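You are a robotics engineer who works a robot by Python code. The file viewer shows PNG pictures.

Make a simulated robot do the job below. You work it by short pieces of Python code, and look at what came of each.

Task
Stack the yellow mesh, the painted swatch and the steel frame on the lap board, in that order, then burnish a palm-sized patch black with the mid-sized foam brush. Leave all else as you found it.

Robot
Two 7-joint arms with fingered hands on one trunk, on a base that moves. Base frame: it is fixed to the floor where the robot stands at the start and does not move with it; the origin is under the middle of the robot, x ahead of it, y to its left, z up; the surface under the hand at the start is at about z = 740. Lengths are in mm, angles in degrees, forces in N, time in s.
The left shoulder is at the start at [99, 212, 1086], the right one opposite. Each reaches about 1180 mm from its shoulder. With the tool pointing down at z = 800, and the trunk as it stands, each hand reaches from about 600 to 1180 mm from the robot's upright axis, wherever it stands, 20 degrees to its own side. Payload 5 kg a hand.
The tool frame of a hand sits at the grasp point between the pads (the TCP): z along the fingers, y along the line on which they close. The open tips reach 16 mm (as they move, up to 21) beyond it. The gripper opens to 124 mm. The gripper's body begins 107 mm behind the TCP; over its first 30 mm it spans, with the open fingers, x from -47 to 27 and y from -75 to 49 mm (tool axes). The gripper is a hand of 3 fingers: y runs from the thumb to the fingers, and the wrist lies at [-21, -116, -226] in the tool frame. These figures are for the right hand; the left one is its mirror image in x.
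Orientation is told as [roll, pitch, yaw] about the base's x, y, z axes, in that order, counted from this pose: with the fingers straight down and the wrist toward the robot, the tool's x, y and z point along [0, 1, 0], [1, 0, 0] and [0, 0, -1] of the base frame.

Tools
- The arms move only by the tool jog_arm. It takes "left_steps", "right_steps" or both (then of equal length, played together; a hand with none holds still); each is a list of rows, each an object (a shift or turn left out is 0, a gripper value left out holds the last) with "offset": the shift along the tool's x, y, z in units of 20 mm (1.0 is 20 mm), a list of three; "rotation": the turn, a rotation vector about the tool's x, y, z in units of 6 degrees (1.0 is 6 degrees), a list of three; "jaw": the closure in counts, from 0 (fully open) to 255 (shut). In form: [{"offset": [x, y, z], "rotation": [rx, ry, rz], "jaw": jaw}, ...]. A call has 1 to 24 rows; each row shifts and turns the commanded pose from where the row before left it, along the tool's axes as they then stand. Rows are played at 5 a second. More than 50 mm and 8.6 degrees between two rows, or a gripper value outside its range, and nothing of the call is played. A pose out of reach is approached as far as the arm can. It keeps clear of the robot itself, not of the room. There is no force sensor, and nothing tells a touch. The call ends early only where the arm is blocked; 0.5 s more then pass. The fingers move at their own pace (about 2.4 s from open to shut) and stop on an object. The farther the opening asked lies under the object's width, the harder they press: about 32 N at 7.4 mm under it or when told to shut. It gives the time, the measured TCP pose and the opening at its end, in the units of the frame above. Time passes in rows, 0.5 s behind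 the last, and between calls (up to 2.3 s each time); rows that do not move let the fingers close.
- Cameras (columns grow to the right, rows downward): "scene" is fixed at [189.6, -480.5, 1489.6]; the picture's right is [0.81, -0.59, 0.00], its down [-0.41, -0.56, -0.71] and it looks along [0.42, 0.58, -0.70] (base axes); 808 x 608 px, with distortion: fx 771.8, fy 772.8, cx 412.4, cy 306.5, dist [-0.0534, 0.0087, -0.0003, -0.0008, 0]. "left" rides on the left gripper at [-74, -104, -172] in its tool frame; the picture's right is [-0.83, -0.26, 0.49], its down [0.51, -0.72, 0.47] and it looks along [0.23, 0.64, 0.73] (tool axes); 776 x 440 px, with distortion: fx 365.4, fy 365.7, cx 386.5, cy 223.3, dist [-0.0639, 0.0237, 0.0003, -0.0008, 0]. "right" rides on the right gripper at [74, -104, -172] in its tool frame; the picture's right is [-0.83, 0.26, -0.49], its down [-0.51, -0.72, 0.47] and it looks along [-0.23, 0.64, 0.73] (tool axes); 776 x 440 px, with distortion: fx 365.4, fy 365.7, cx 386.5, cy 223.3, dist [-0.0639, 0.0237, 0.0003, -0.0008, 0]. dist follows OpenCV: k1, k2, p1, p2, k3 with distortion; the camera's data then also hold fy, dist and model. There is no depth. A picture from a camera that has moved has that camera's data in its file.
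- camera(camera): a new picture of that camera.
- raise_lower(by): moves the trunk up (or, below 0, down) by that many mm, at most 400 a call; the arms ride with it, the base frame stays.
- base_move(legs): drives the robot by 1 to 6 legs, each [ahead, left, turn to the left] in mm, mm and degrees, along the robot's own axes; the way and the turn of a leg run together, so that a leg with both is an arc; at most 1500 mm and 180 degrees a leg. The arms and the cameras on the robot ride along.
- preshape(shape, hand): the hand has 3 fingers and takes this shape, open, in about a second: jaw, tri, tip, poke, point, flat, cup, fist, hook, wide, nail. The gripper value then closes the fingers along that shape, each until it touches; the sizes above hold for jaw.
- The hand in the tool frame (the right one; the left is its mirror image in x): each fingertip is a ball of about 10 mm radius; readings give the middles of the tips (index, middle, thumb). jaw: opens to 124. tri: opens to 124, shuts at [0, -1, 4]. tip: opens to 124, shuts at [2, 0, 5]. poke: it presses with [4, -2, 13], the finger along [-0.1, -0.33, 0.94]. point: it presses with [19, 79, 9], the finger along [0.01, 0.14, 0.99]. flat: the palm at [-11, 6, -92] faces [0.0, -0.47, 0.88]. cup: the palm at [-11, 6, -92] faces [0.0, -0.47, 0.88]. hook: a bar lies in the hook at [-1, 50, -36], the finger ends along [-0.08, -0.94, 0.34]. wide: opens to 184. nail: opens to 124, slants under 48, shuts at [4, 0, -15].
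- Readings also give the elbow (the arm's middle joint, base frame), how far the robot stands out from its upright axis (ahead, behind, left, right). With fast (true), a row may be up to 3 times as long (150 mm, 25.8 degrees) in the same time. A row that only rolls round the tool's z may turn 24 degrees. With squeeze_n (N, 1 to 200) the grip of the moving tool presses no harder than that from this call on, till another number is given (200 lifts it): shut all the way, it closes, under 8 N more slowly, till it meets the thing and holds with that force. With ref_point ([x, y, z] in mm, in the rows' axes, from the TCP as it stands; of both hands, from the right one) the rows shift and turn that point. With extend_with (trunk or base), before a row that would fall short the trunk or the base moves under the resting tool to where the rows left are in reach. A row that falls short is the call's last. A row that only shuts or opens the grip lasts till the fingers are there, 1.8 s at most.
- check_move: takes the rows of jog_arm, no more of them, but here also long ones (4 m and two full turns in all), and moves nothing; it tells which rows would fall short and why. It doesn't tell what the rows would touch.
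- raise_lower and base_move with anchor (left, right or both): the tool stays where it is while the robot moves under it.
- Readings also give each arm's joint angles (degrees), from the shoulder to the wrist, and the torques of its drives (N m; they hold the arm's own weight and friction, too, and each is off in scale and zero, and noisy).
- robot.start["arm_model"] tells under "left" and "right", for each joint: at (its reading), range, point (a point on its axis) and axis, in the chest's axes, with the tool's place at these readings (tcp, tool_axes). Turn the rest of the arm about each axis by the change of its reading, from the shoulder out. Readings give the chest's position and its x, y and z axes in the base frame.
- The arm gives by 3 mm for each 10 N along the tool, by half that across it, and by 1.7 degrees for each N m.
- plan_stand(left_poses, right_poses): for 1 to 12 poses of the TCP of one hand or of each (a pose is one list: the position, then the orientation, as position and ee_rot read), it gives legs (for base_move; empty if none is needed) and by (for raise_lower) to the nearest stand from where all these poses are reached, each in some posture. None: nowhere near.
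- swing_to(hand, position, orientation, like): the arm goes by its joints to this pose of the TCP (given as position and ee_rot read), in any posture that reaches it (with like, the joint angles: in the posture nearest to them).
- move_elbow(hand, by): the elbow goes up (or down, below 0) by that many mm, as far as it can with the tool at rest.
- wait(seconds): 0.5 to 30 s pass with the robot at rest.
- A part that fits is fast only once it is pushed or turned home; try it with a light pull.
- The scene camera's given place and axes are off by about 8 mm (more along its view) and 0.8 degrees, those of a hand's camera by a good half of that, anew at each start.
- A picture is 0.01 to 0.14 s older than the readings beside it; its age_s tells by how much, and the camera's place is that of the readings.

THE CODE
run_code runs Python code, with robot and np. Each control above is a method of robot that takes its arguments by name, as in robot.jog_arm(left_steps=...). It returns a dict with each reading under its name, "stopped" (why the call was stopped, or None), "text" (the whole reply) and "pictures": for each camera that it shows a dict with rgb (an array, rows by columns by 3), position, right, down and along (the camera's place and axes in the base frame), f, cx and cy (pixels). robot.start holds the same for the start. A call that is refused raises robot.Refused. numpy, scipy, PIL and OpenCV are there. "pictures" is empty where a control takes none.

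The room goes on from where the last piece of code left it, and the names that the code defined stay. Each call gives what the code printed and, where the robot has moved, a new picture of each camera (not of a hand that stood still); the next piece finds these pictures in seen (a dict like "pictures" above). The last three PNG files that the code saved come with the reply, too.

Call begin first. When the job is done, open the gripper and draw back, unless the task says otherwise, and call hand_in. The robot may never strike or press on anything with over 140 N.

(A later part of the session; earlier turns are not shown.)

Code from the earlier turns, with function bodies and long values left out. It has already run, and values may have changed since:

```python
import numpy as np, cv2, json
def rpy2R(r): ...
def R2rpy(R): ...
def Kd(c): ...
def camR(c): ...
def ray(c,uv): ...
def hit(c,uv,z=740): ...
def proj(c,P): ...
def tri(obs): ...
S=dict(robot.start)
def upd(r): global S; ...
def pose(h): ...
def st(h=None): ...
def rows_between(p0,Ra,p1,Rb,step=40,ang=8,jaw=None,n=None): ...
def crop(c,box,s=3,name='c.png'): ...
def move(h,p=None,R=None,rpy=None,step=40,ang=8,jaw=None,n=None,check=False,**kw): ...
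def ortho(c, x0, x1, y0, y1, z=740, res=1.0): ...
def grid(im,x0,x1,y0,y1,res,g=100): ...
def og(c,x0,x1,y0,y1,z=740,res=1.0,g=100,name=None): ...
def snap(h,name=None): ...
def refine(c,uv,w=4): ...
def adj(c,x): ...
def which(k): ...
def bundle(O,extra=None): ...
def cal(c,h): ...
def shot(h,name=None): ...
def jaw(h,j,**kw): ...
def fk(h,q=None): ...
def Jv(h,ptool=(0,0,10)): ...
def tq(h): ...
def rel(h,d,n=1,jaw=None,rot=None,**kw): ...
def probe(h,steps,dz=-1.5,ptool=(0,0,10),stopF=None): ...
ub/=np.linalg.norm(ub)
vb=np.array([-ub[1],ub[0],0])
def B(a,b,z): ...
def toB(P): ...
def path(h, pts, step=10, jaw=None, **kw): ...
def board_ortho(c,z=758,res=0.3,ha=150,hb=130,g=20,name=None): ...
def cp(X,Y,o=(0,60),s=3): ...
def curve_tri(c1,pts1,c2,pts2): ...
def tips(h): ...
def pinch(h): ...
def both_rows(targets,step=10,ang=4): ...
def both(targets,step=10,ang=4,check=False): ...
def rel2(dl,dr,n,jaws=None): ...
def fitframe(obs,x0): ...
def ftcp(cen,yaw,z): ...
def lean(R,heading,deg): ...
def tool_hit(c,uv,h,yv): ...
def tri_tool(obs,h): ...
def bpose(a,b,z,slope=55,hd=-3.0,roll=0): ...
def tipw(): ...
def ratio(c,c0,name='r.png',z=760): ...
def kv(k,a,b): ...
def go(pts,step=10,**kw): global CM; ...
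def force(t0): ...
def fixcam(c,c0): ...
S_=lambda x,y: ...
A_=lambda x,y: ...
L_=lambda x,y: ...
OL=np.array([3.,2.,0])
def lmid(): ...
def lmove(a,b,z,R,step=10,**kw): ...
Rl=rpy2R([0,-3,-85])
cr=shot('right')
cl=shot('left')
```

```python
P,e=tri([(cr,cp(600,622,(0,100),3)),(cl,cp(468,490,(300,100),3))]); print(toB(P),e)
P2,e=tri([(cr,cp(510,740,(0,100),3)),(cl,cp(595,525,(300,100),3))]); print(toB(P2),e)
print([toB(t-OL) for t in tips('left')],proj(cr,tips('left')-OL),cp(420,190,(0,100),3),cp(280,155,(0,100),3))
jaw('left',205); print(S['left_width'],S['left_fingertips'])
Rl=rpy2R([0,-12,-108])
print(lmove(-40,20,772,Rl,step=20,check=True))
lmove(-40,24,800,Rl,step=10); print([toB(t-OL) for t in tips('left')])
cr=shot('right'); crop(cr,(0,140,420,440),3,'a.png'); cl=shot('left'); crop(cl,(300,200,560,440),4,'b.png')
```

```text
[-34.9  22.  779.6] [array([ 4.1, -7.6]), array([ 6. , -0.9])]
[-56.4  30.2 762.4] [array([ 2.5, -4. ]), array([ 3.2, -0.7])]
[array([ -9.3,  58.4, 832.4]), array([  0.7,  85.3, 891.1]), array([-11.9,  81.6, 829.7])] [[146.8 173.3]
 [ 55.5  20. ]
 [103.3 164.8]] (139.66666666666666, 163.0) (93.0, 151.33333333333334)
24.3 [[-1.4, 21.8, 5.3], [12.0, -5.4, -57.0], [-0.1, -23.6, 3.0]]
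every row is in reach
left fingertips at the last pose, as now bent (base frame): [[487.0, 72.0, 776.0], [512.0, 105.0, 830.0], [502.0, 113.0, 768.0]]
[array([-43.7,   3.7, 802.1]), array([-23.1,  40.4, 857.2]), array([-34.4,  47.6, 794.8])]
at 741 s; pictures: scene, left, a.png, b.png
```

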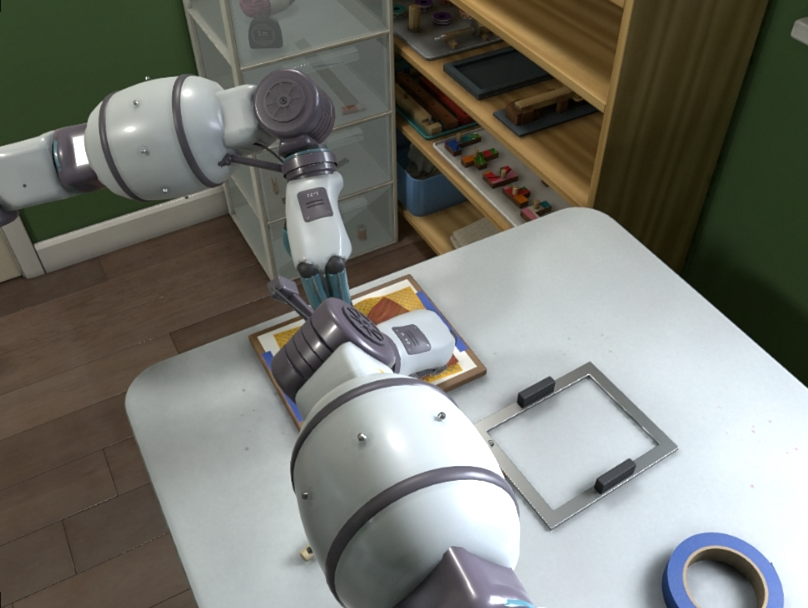

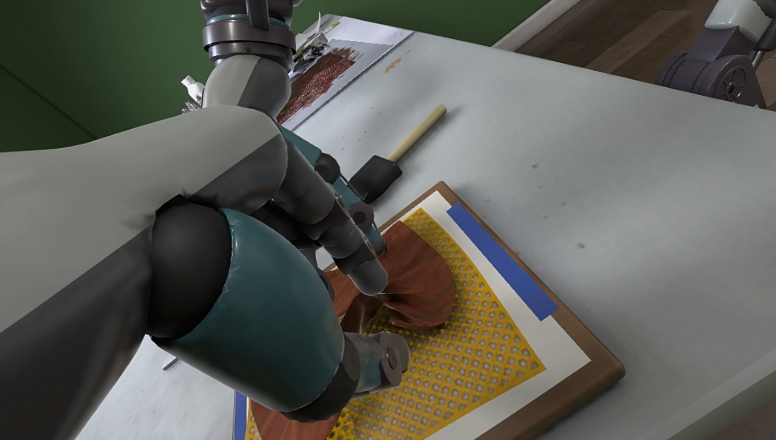

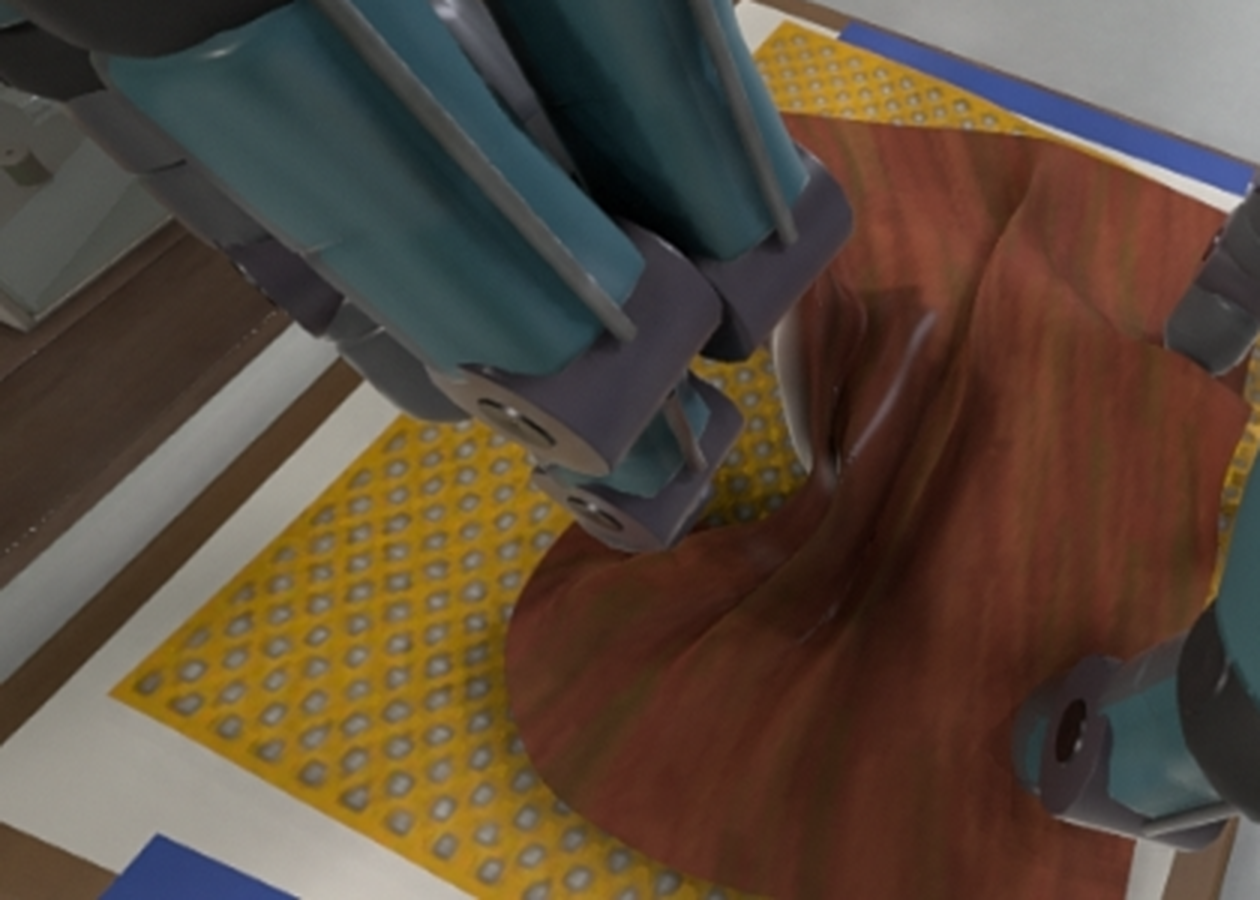

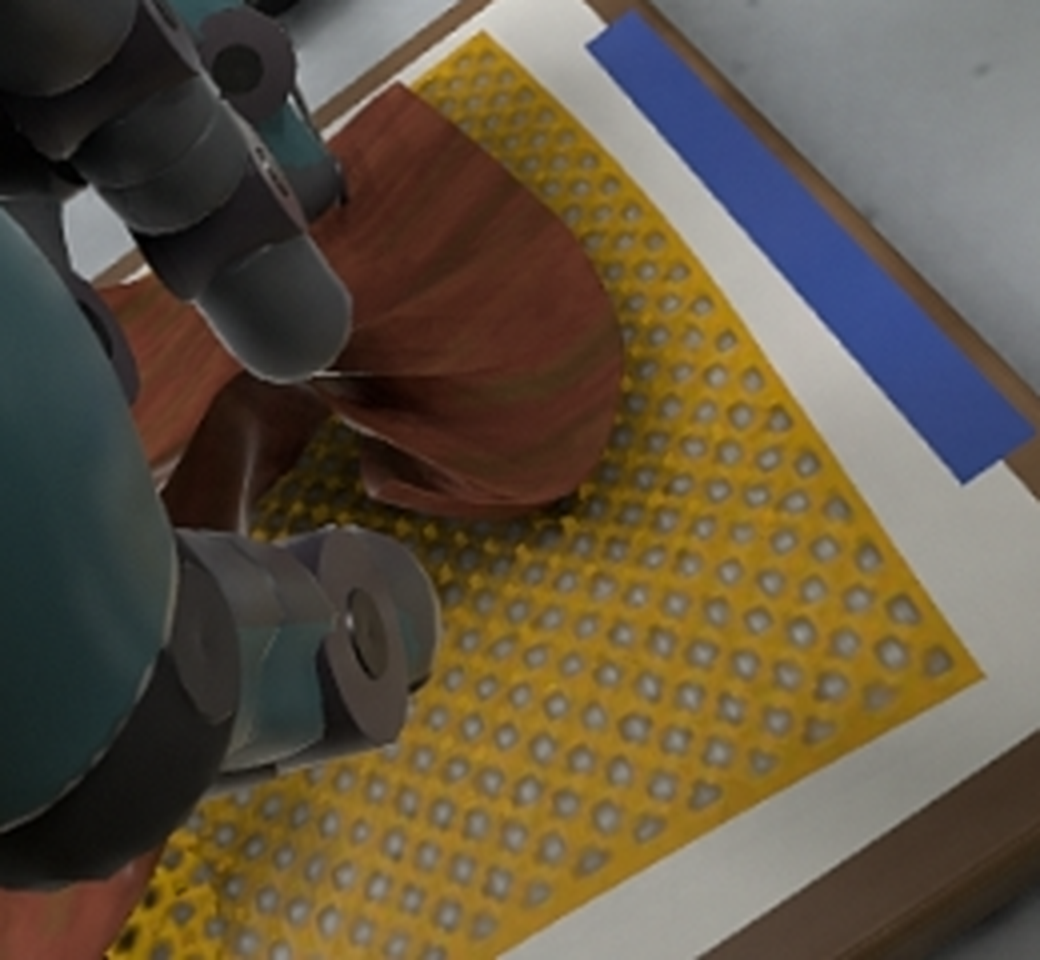

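```python
rel('left',np.array([0,0,-24.])-2*ub-1*vb,6); print([toB(t-OL) for t in tips('left')])
cr=shot('right'); crop(cr,(0,140,420,440),3,'a.png'); cl=shot('left'); crop(cl,(300,200,560,440),4,'b.png')
```

```text
[array([-46.3,   3.2, 779.7]), array([-25.7,  40. , 834.7]), array([-36.9,  47. , 772.2])]
at 742 s; pictures: scene, left, a.png, b.png
```

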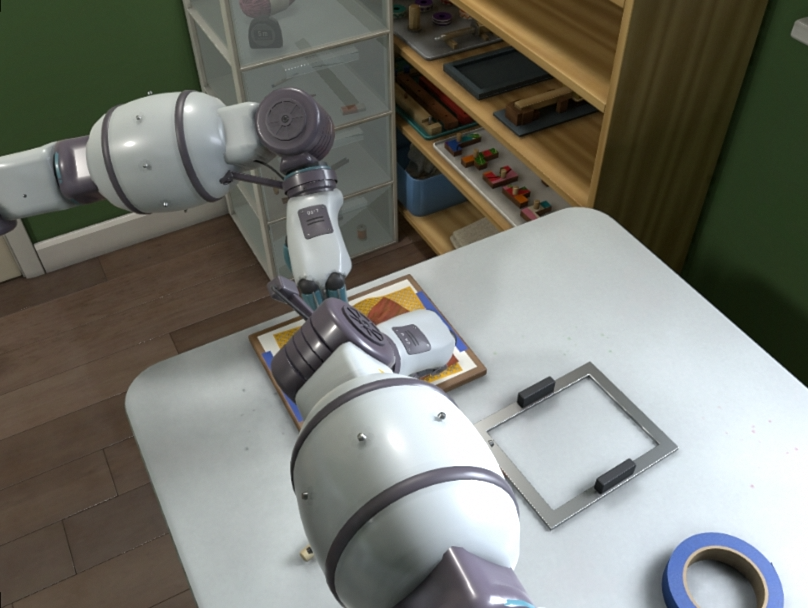

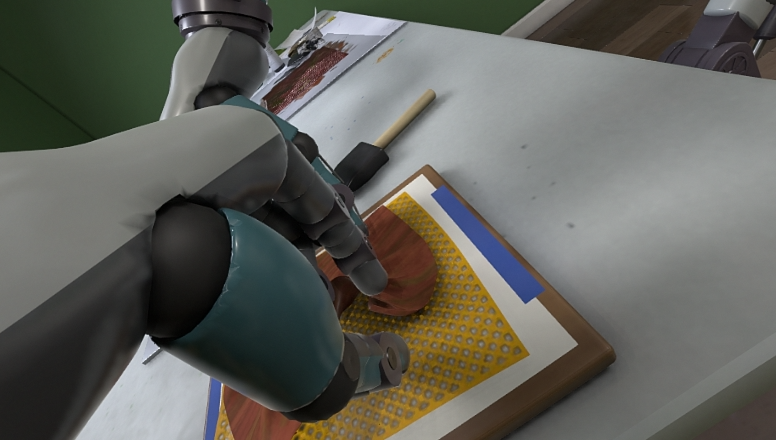

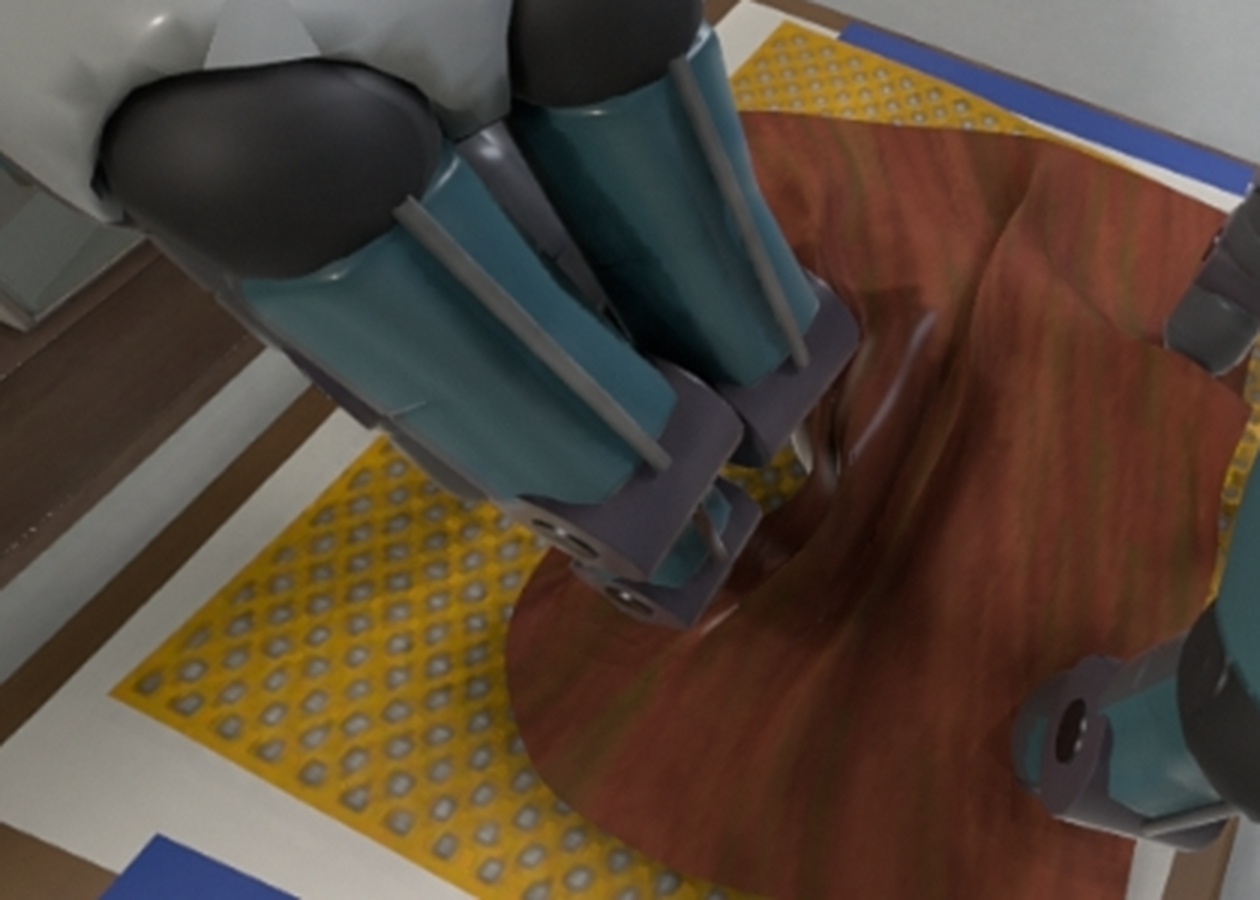

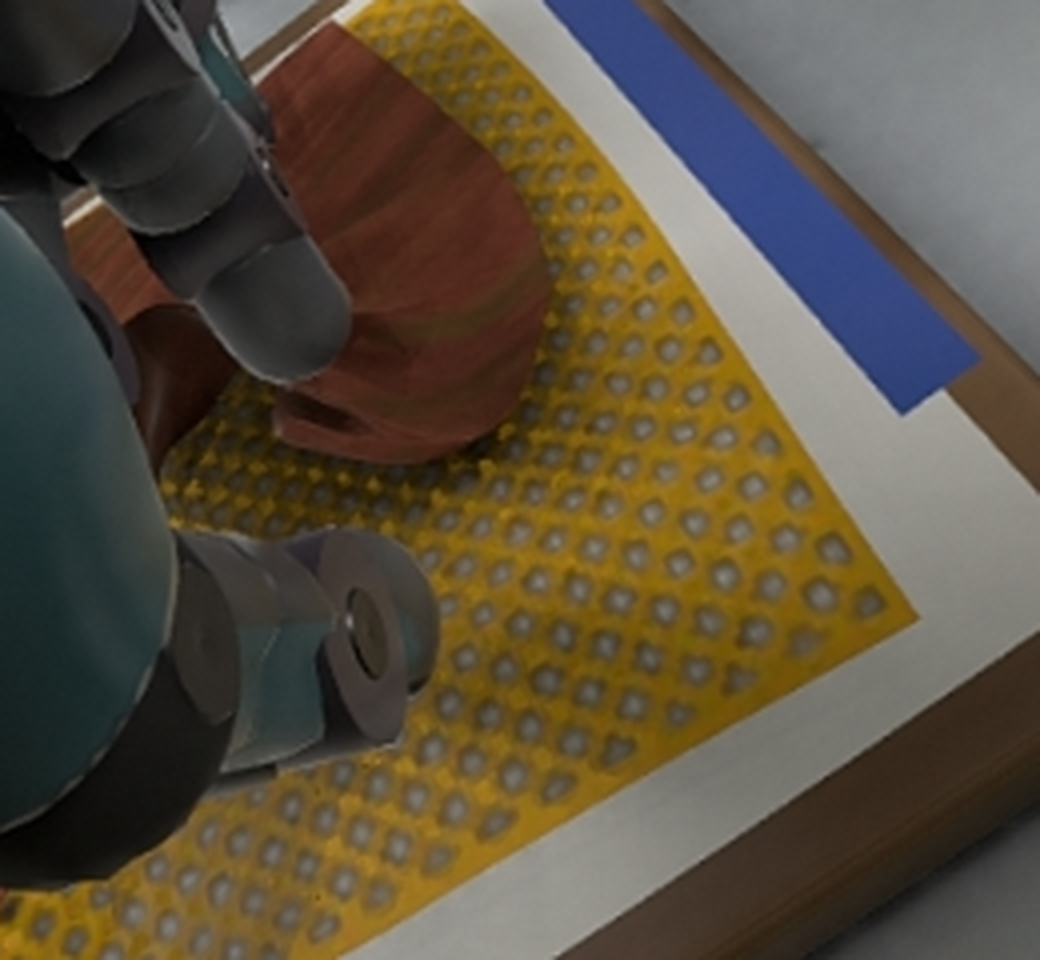

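```python
rel('left',np.array([0,0,-2.5]),1)
upd(robot.jog_arm(left_steps=[{'jaw':j} for j in (215,225,235,245,255)],squeeze_n=15)); jaw('left',255); print(S['left_width'],S['left_fingertips'])
rel('left',-14*ub+14*vb+np.array([0,0,8.]),5); print([toB(t-OL) for t in tips('left')])
cr=shot('right'); crop(cr,(0,140,420,440),3,'a.png'); cl=shot('left'); crop(cl,(300,180,560,440),4,'b.png')
```

```text
6.4 [[-3.0, 8.6, 4.3], [11.5, -2.4, -70.5], [-0.8, -8.5, 1.6]]
[array([-58.5,  30.5, 782.5]), array([-39.1,  53.9, 854.7]), array([-53.2,  47.1, 781.5])]
at 749 s; pictures: scene, left, a.png, b.png
```

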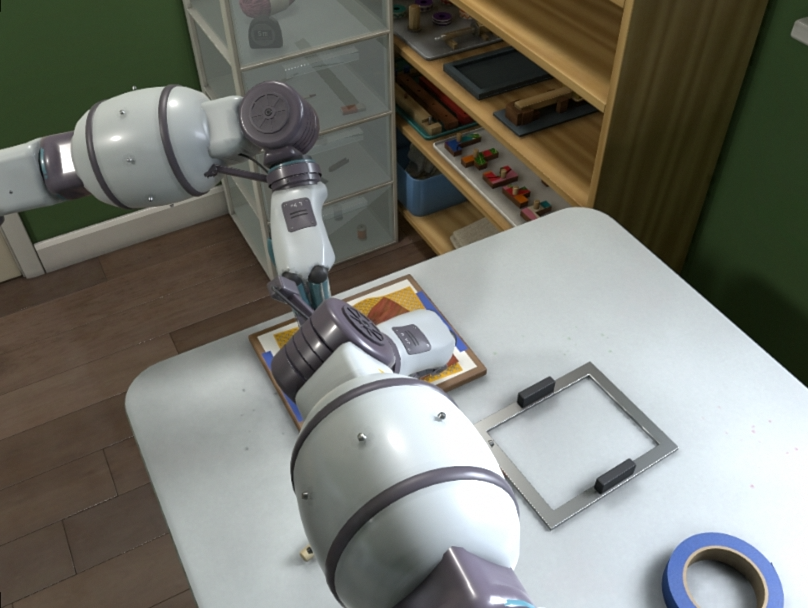

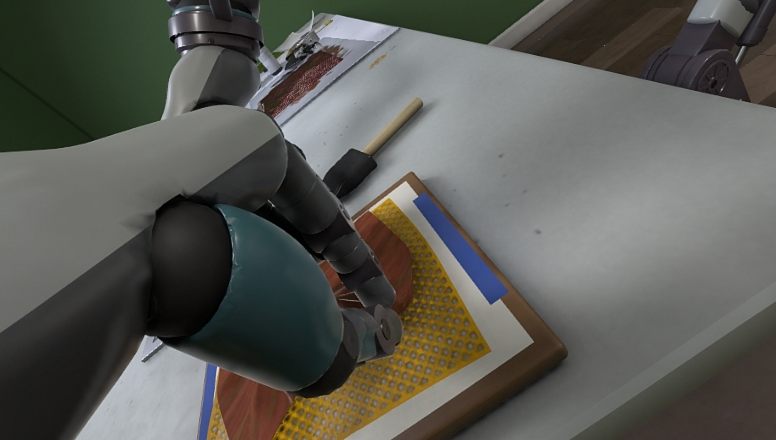

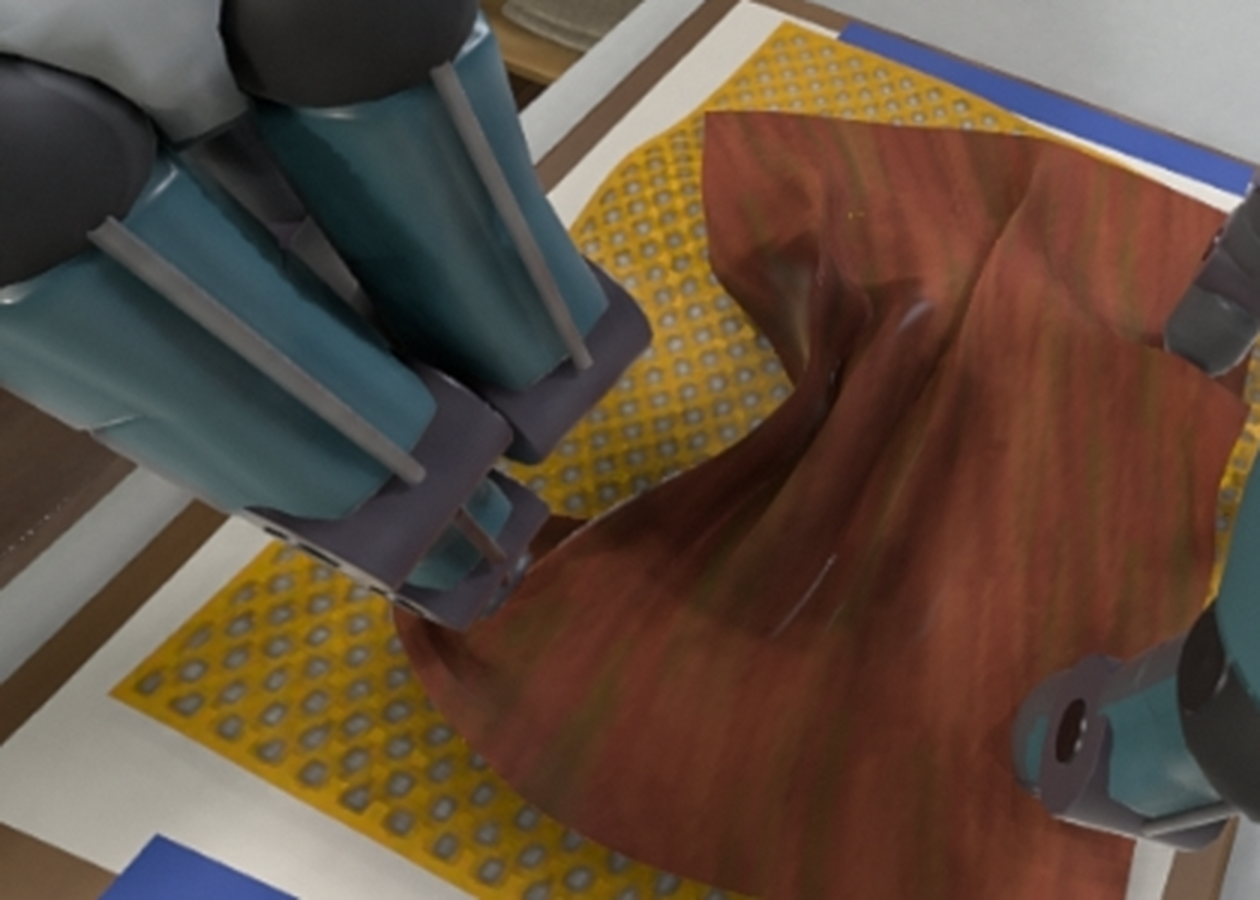

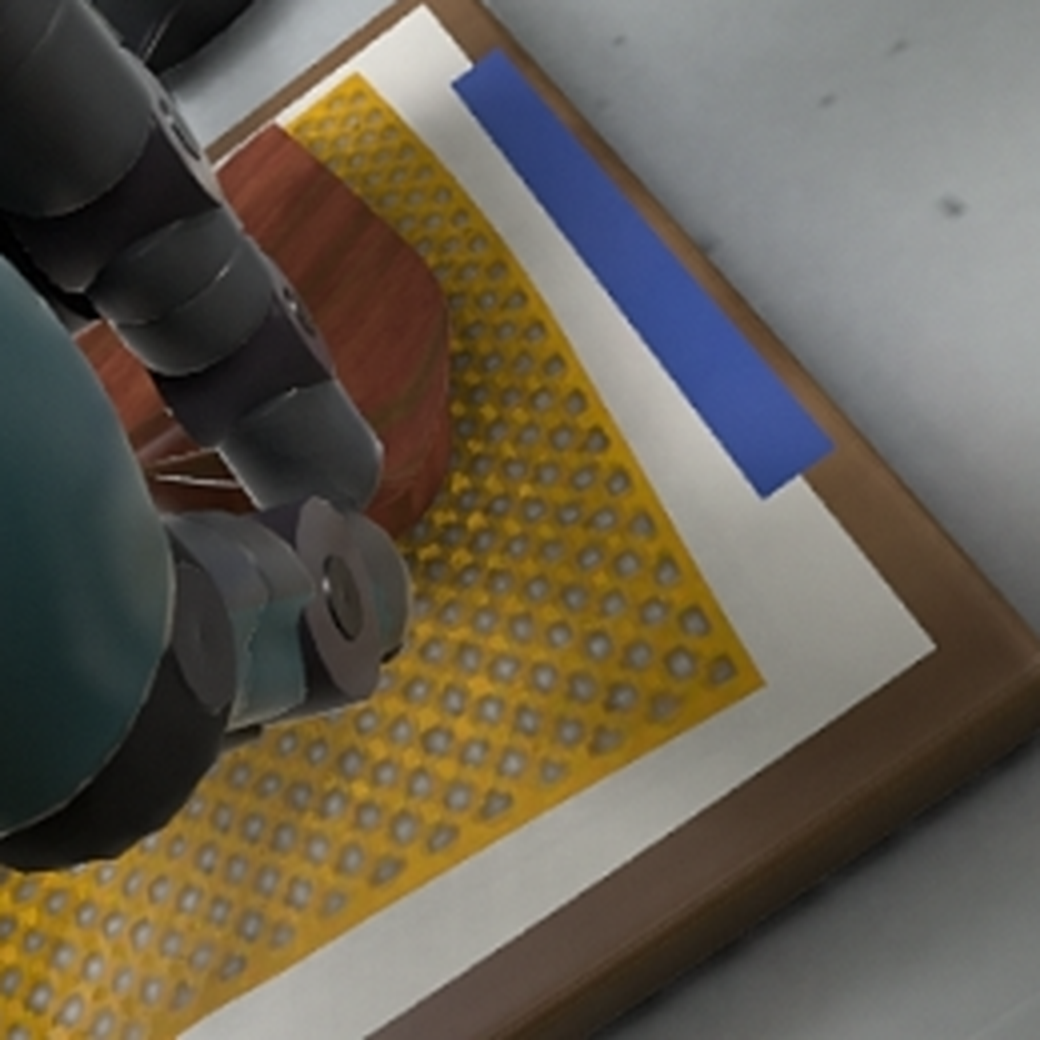

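```python
lmove(-76,47,779,rpy2R([0,-22,-72]),step=4,ang=5); print([toB(t-OL) for t in tips('left')])
cr=shot('right'); crop(cr,(0,140,420,440),3,'a.png'); cl=shot('left'); crop(cl,(260,120,580,440),3,'b.png')
```

```text
[array([-72.3,  39. , 781.5]), array([-75.8,  80.2, 848. ]), array([-76.9,  56. , 776.1])]
at 755 s; pictures: scene, left, a.png, b.png
```

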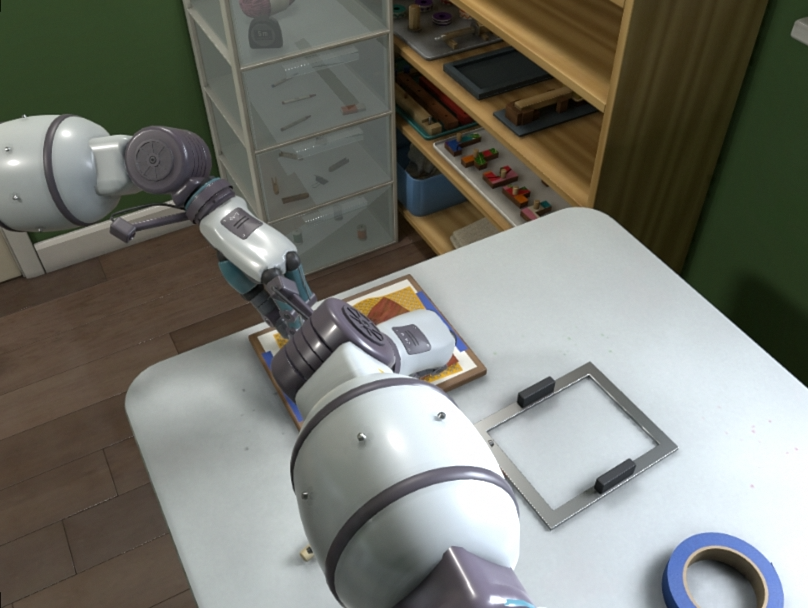

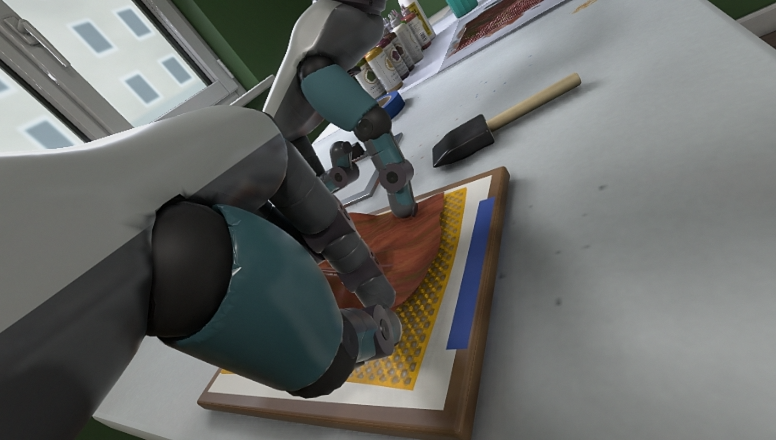

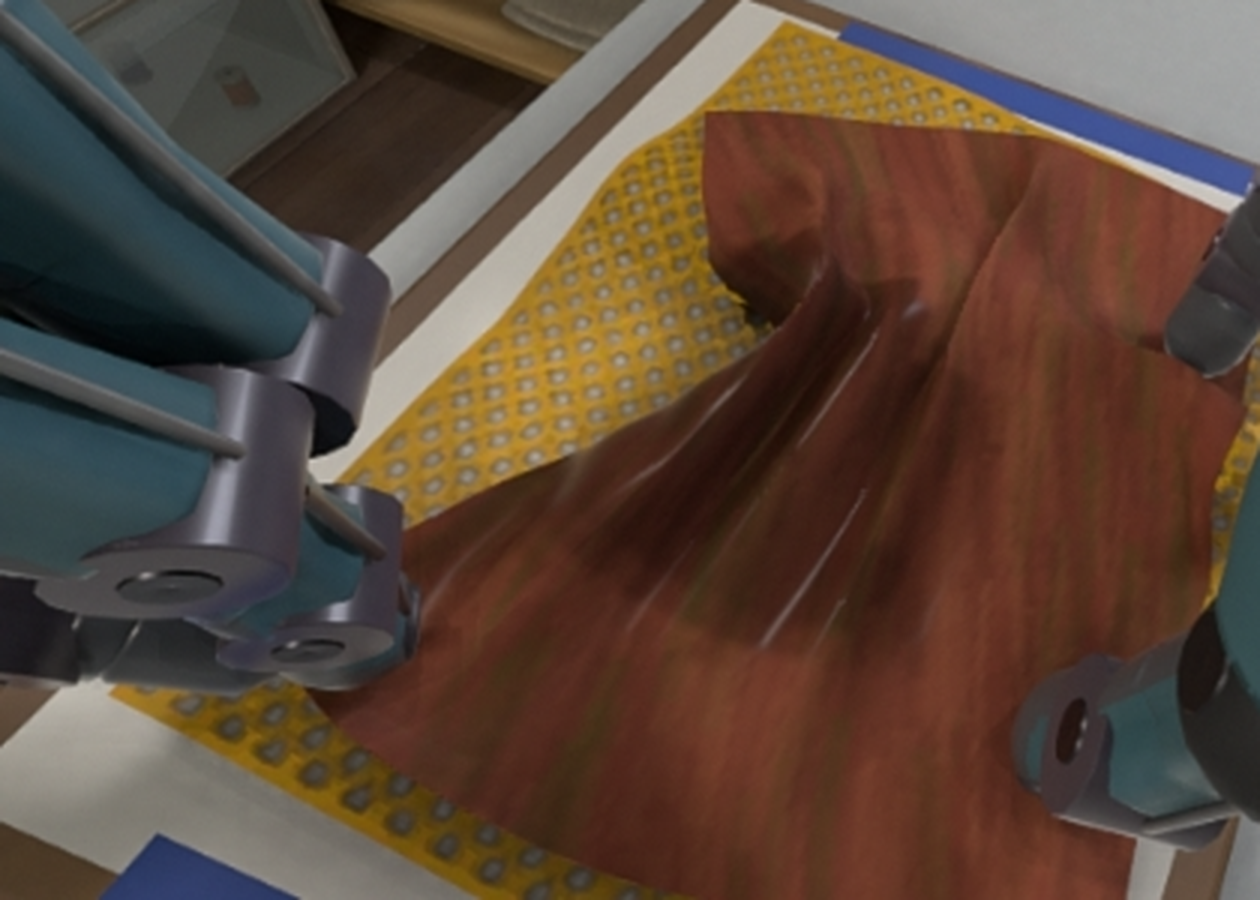

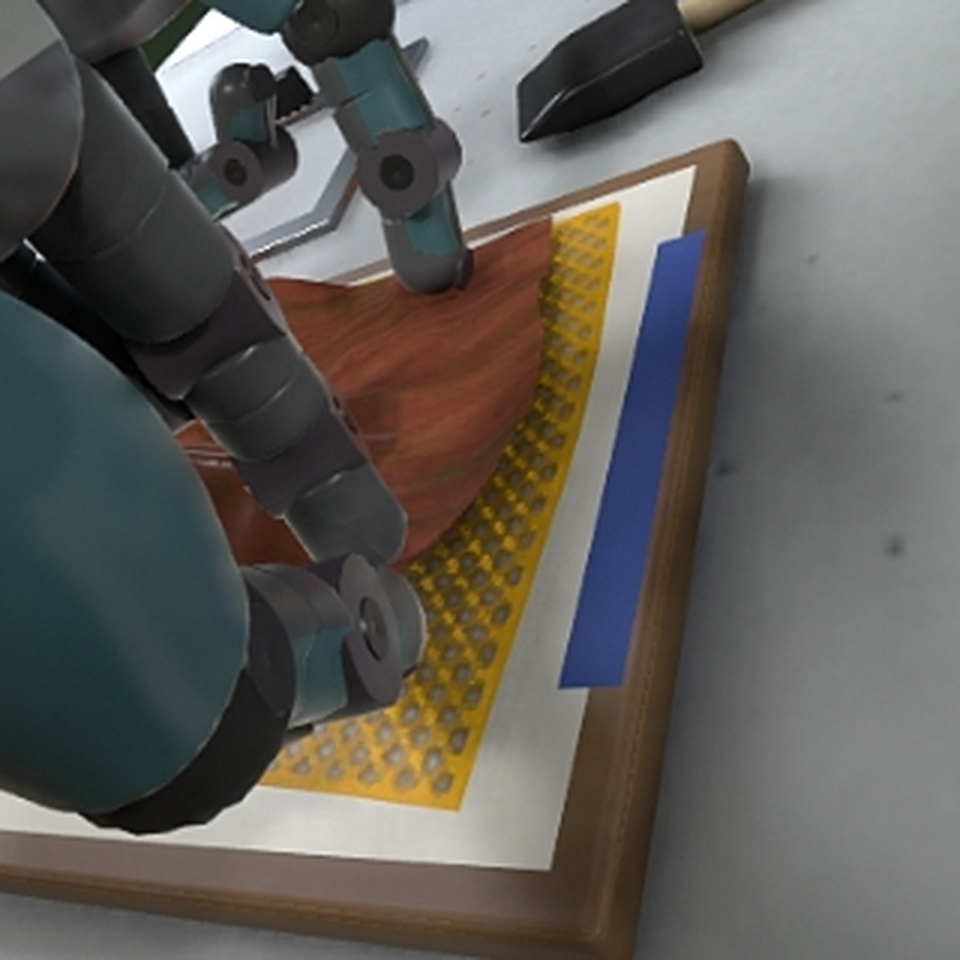

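```python
rel('left',-5*ub+4*vb+np.array([0,0,-2.]),2)
R=pose('left')[1]
upd(robot.jog_arm(left_steps=[{'jaw':j,'offset':(R.T@(1.5*vb-0.5*ub)/20).tolist()} for j in (245,235,225,215,205,200)])); upd(robot.wait(seconds=0.5))
rel('left',-8*ub+25*vb+np.array([0,0,2.]),6)
rel('left',np.array([0,0,45.])+20*vb,4)
cr=shot('right'); crop(cr,(0,100,420,440),3,'a.png'); cl=shot('left'); crop(cl,(260,80,620,400),3,'b.png')
```

```text
at 761 s; pictures: scene, left, a.png, b.png
```

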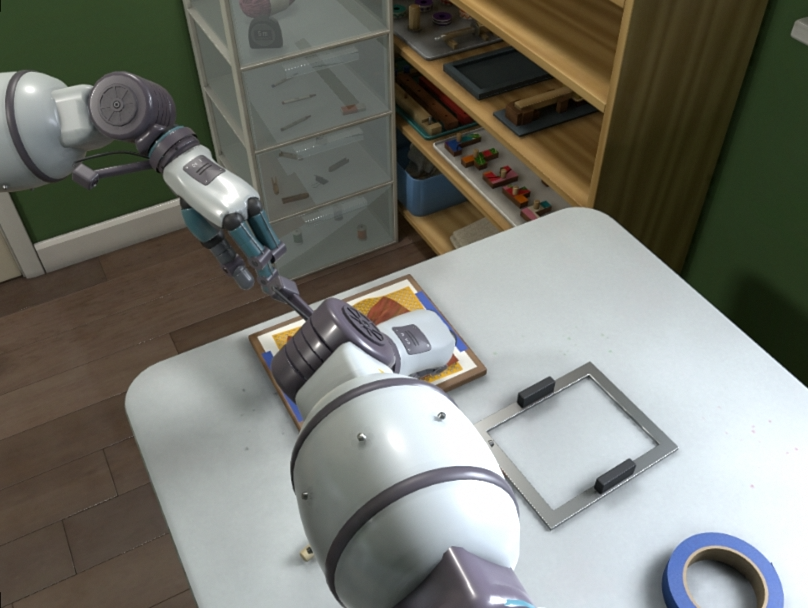

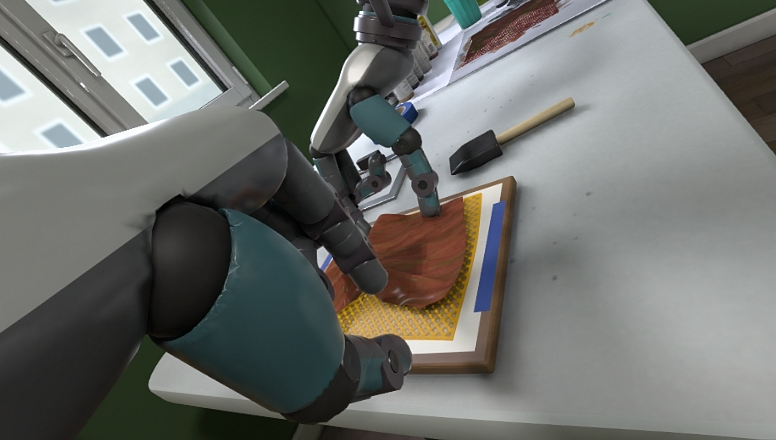

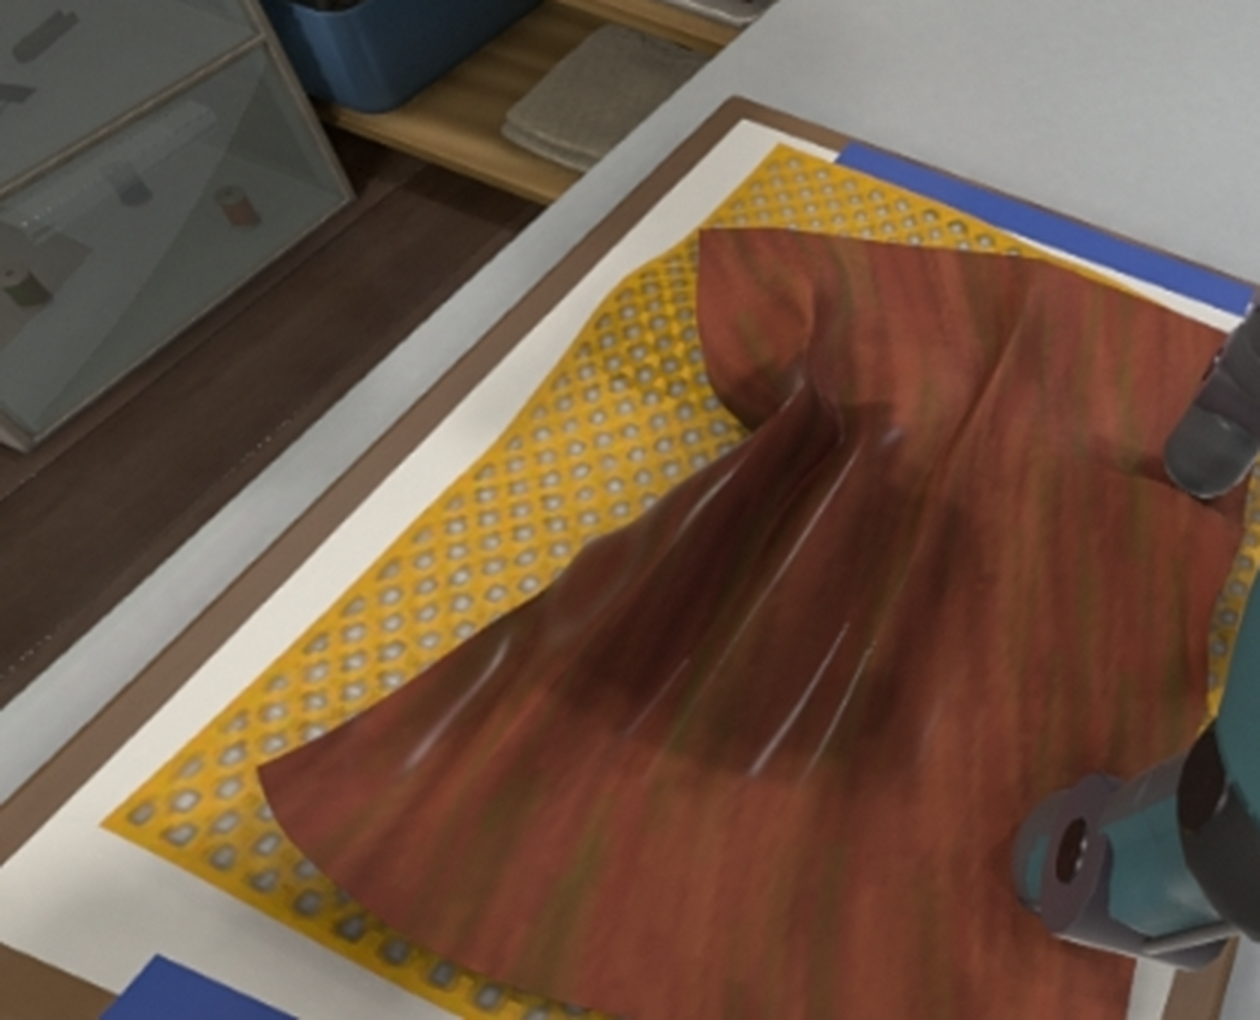

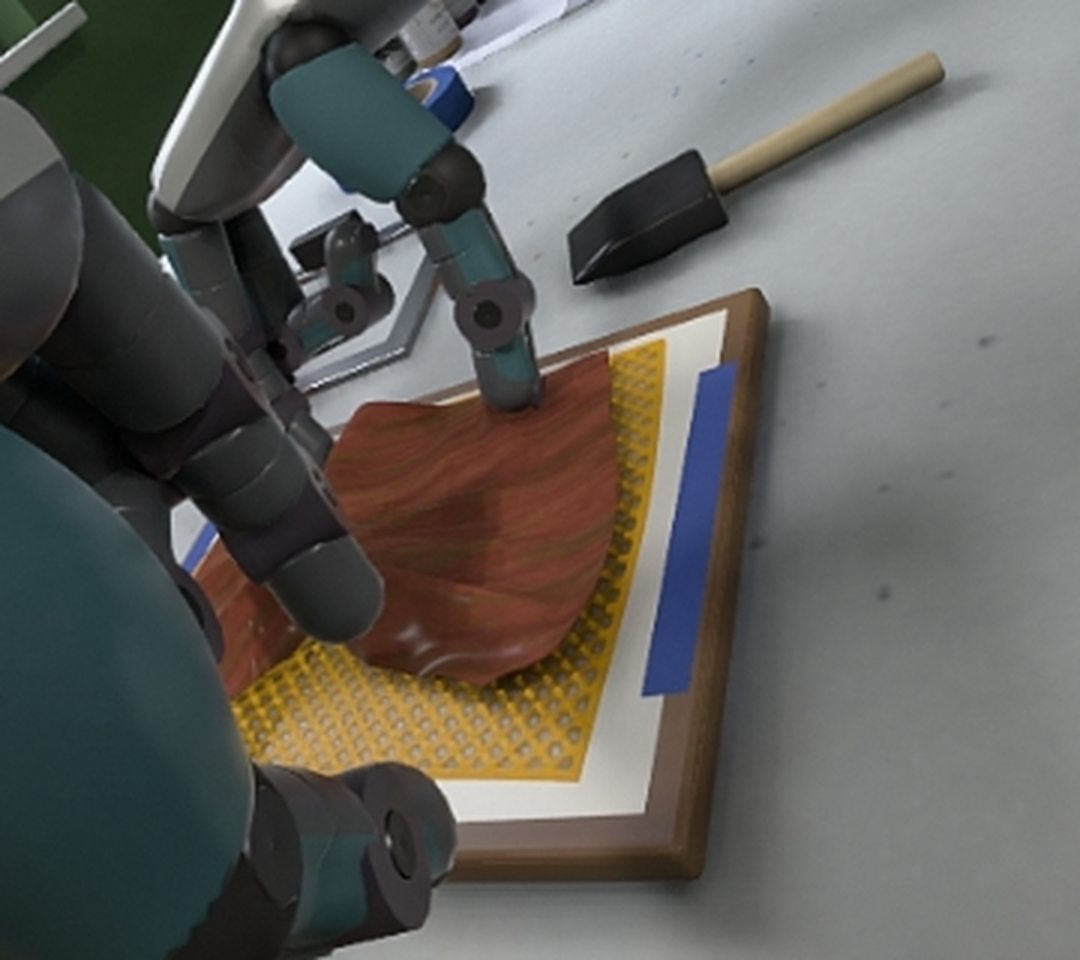

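```python
print([toB(hit(cr,cp(x,y,(0,100),3),z)) for x,y,z in [(700,229,763),(258,768,765),(100,825,757.5),(780,145,757.5),(745,425,762)]])
jaw('left',245)
Rl=rpy2R([0,-3,-85])
lmove(30,70,830,Rl,step=25); lmove(57,42,800,Rl,step=15); lmove(57,42,776,Rl,step=6)
probe('left',12,dz=-1.3,ptool=(0,0,5),stopF=2.0); print([toB(t-OL) for t in tips('left')])
rel('left',14*ub+9*vb,5,rot=[0,0,-8])
cr=shot('right'); crop(cr,(0,100,420,440),3,'a.png')
rel('left',12*ub+8*vb,5,rot=[0,0,-8])
cr=shot('right'); crop(cr,(0,100,420,440),3,'b.png'); cl=shot('left'); crop(cl,(230,60,700,440),2,'c.png')
```

```text
[array([ 64.3,  70.2, 763. ]), array([-78. ,  61.7, 765. ]), array([-93.1,  81.1, 757.5]), array([107. ,  73.6, 757.5]), array([ 17.9,  29.6, 762. ])]
cmd 779.7 [594.3, 102.8, 780.5] [0.1, -3.2, -85.0] Fz -0.3 [-1.16  0.06  0.76  0.54  0.    0.17 -0.08] tipz [6.2, -57.3, 3.6] 2.3
cmd 778.4 [594.1, 101.5, 778.5] [0.1, -3.2, -85.0] Fz -0.3 [-0.72  0.59  0.08  0.2   0.07  0.12  0.  ] tipz [6.2, -57.3, 3.6] 2.3
cmd 777.1 [594.5, 100.6, 776.9] [0.1, -3.2, -85.0] Fz -0.2 [-1.07  0.31  0.07  0.16  0.06  0.19 -0.08] tipz [6.2, -57.3, 3.6] 2.3
cmd 775.8 [595.7, 100.8, 776.0] [0.1, -3.2, -85.0] Fz 0.3 [-1.67  0.65  0.   -0.11  0.01  0.17 -0.09] tipz [6.2, -57.3, 3.6] 2.3
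cmd 774.5 [594.3, 101.6, 773.6] [0.1, -3.2, -85.0] Fz -0.6 [-0.61 -0.21  0.11  0.21  0.13  0.15 -0.03] tipz [6.2, -57.3, 3.6] 2.3
cmd 773.2 [594.3, 102.4, 773.3] [0.1, -3.2, -85.0] Fz 0.6 [-1.56  1.01 -0.05  0.53 -0.09  0.03  0.03] tipz [6.2, -57.3, 3.6] 2.3
cmd 771.9 [594.6, 102.0, 772.9] [0.1, -3.2, -85.0] Fz 2.2 [-3.25 -0.07 -1.09 -0.74 -0.13 -0.04 -0.04] tipz [6.2, -57.3, 3.6] 3.4
[array([ 58. ,  31.1, 767.4]), array([ 69.2,  53.6, 829.9]), array([ 56.1,  56.1, 768.6])]
at 774 s; pictures: scene, left, a.png, b.png, c.png
```

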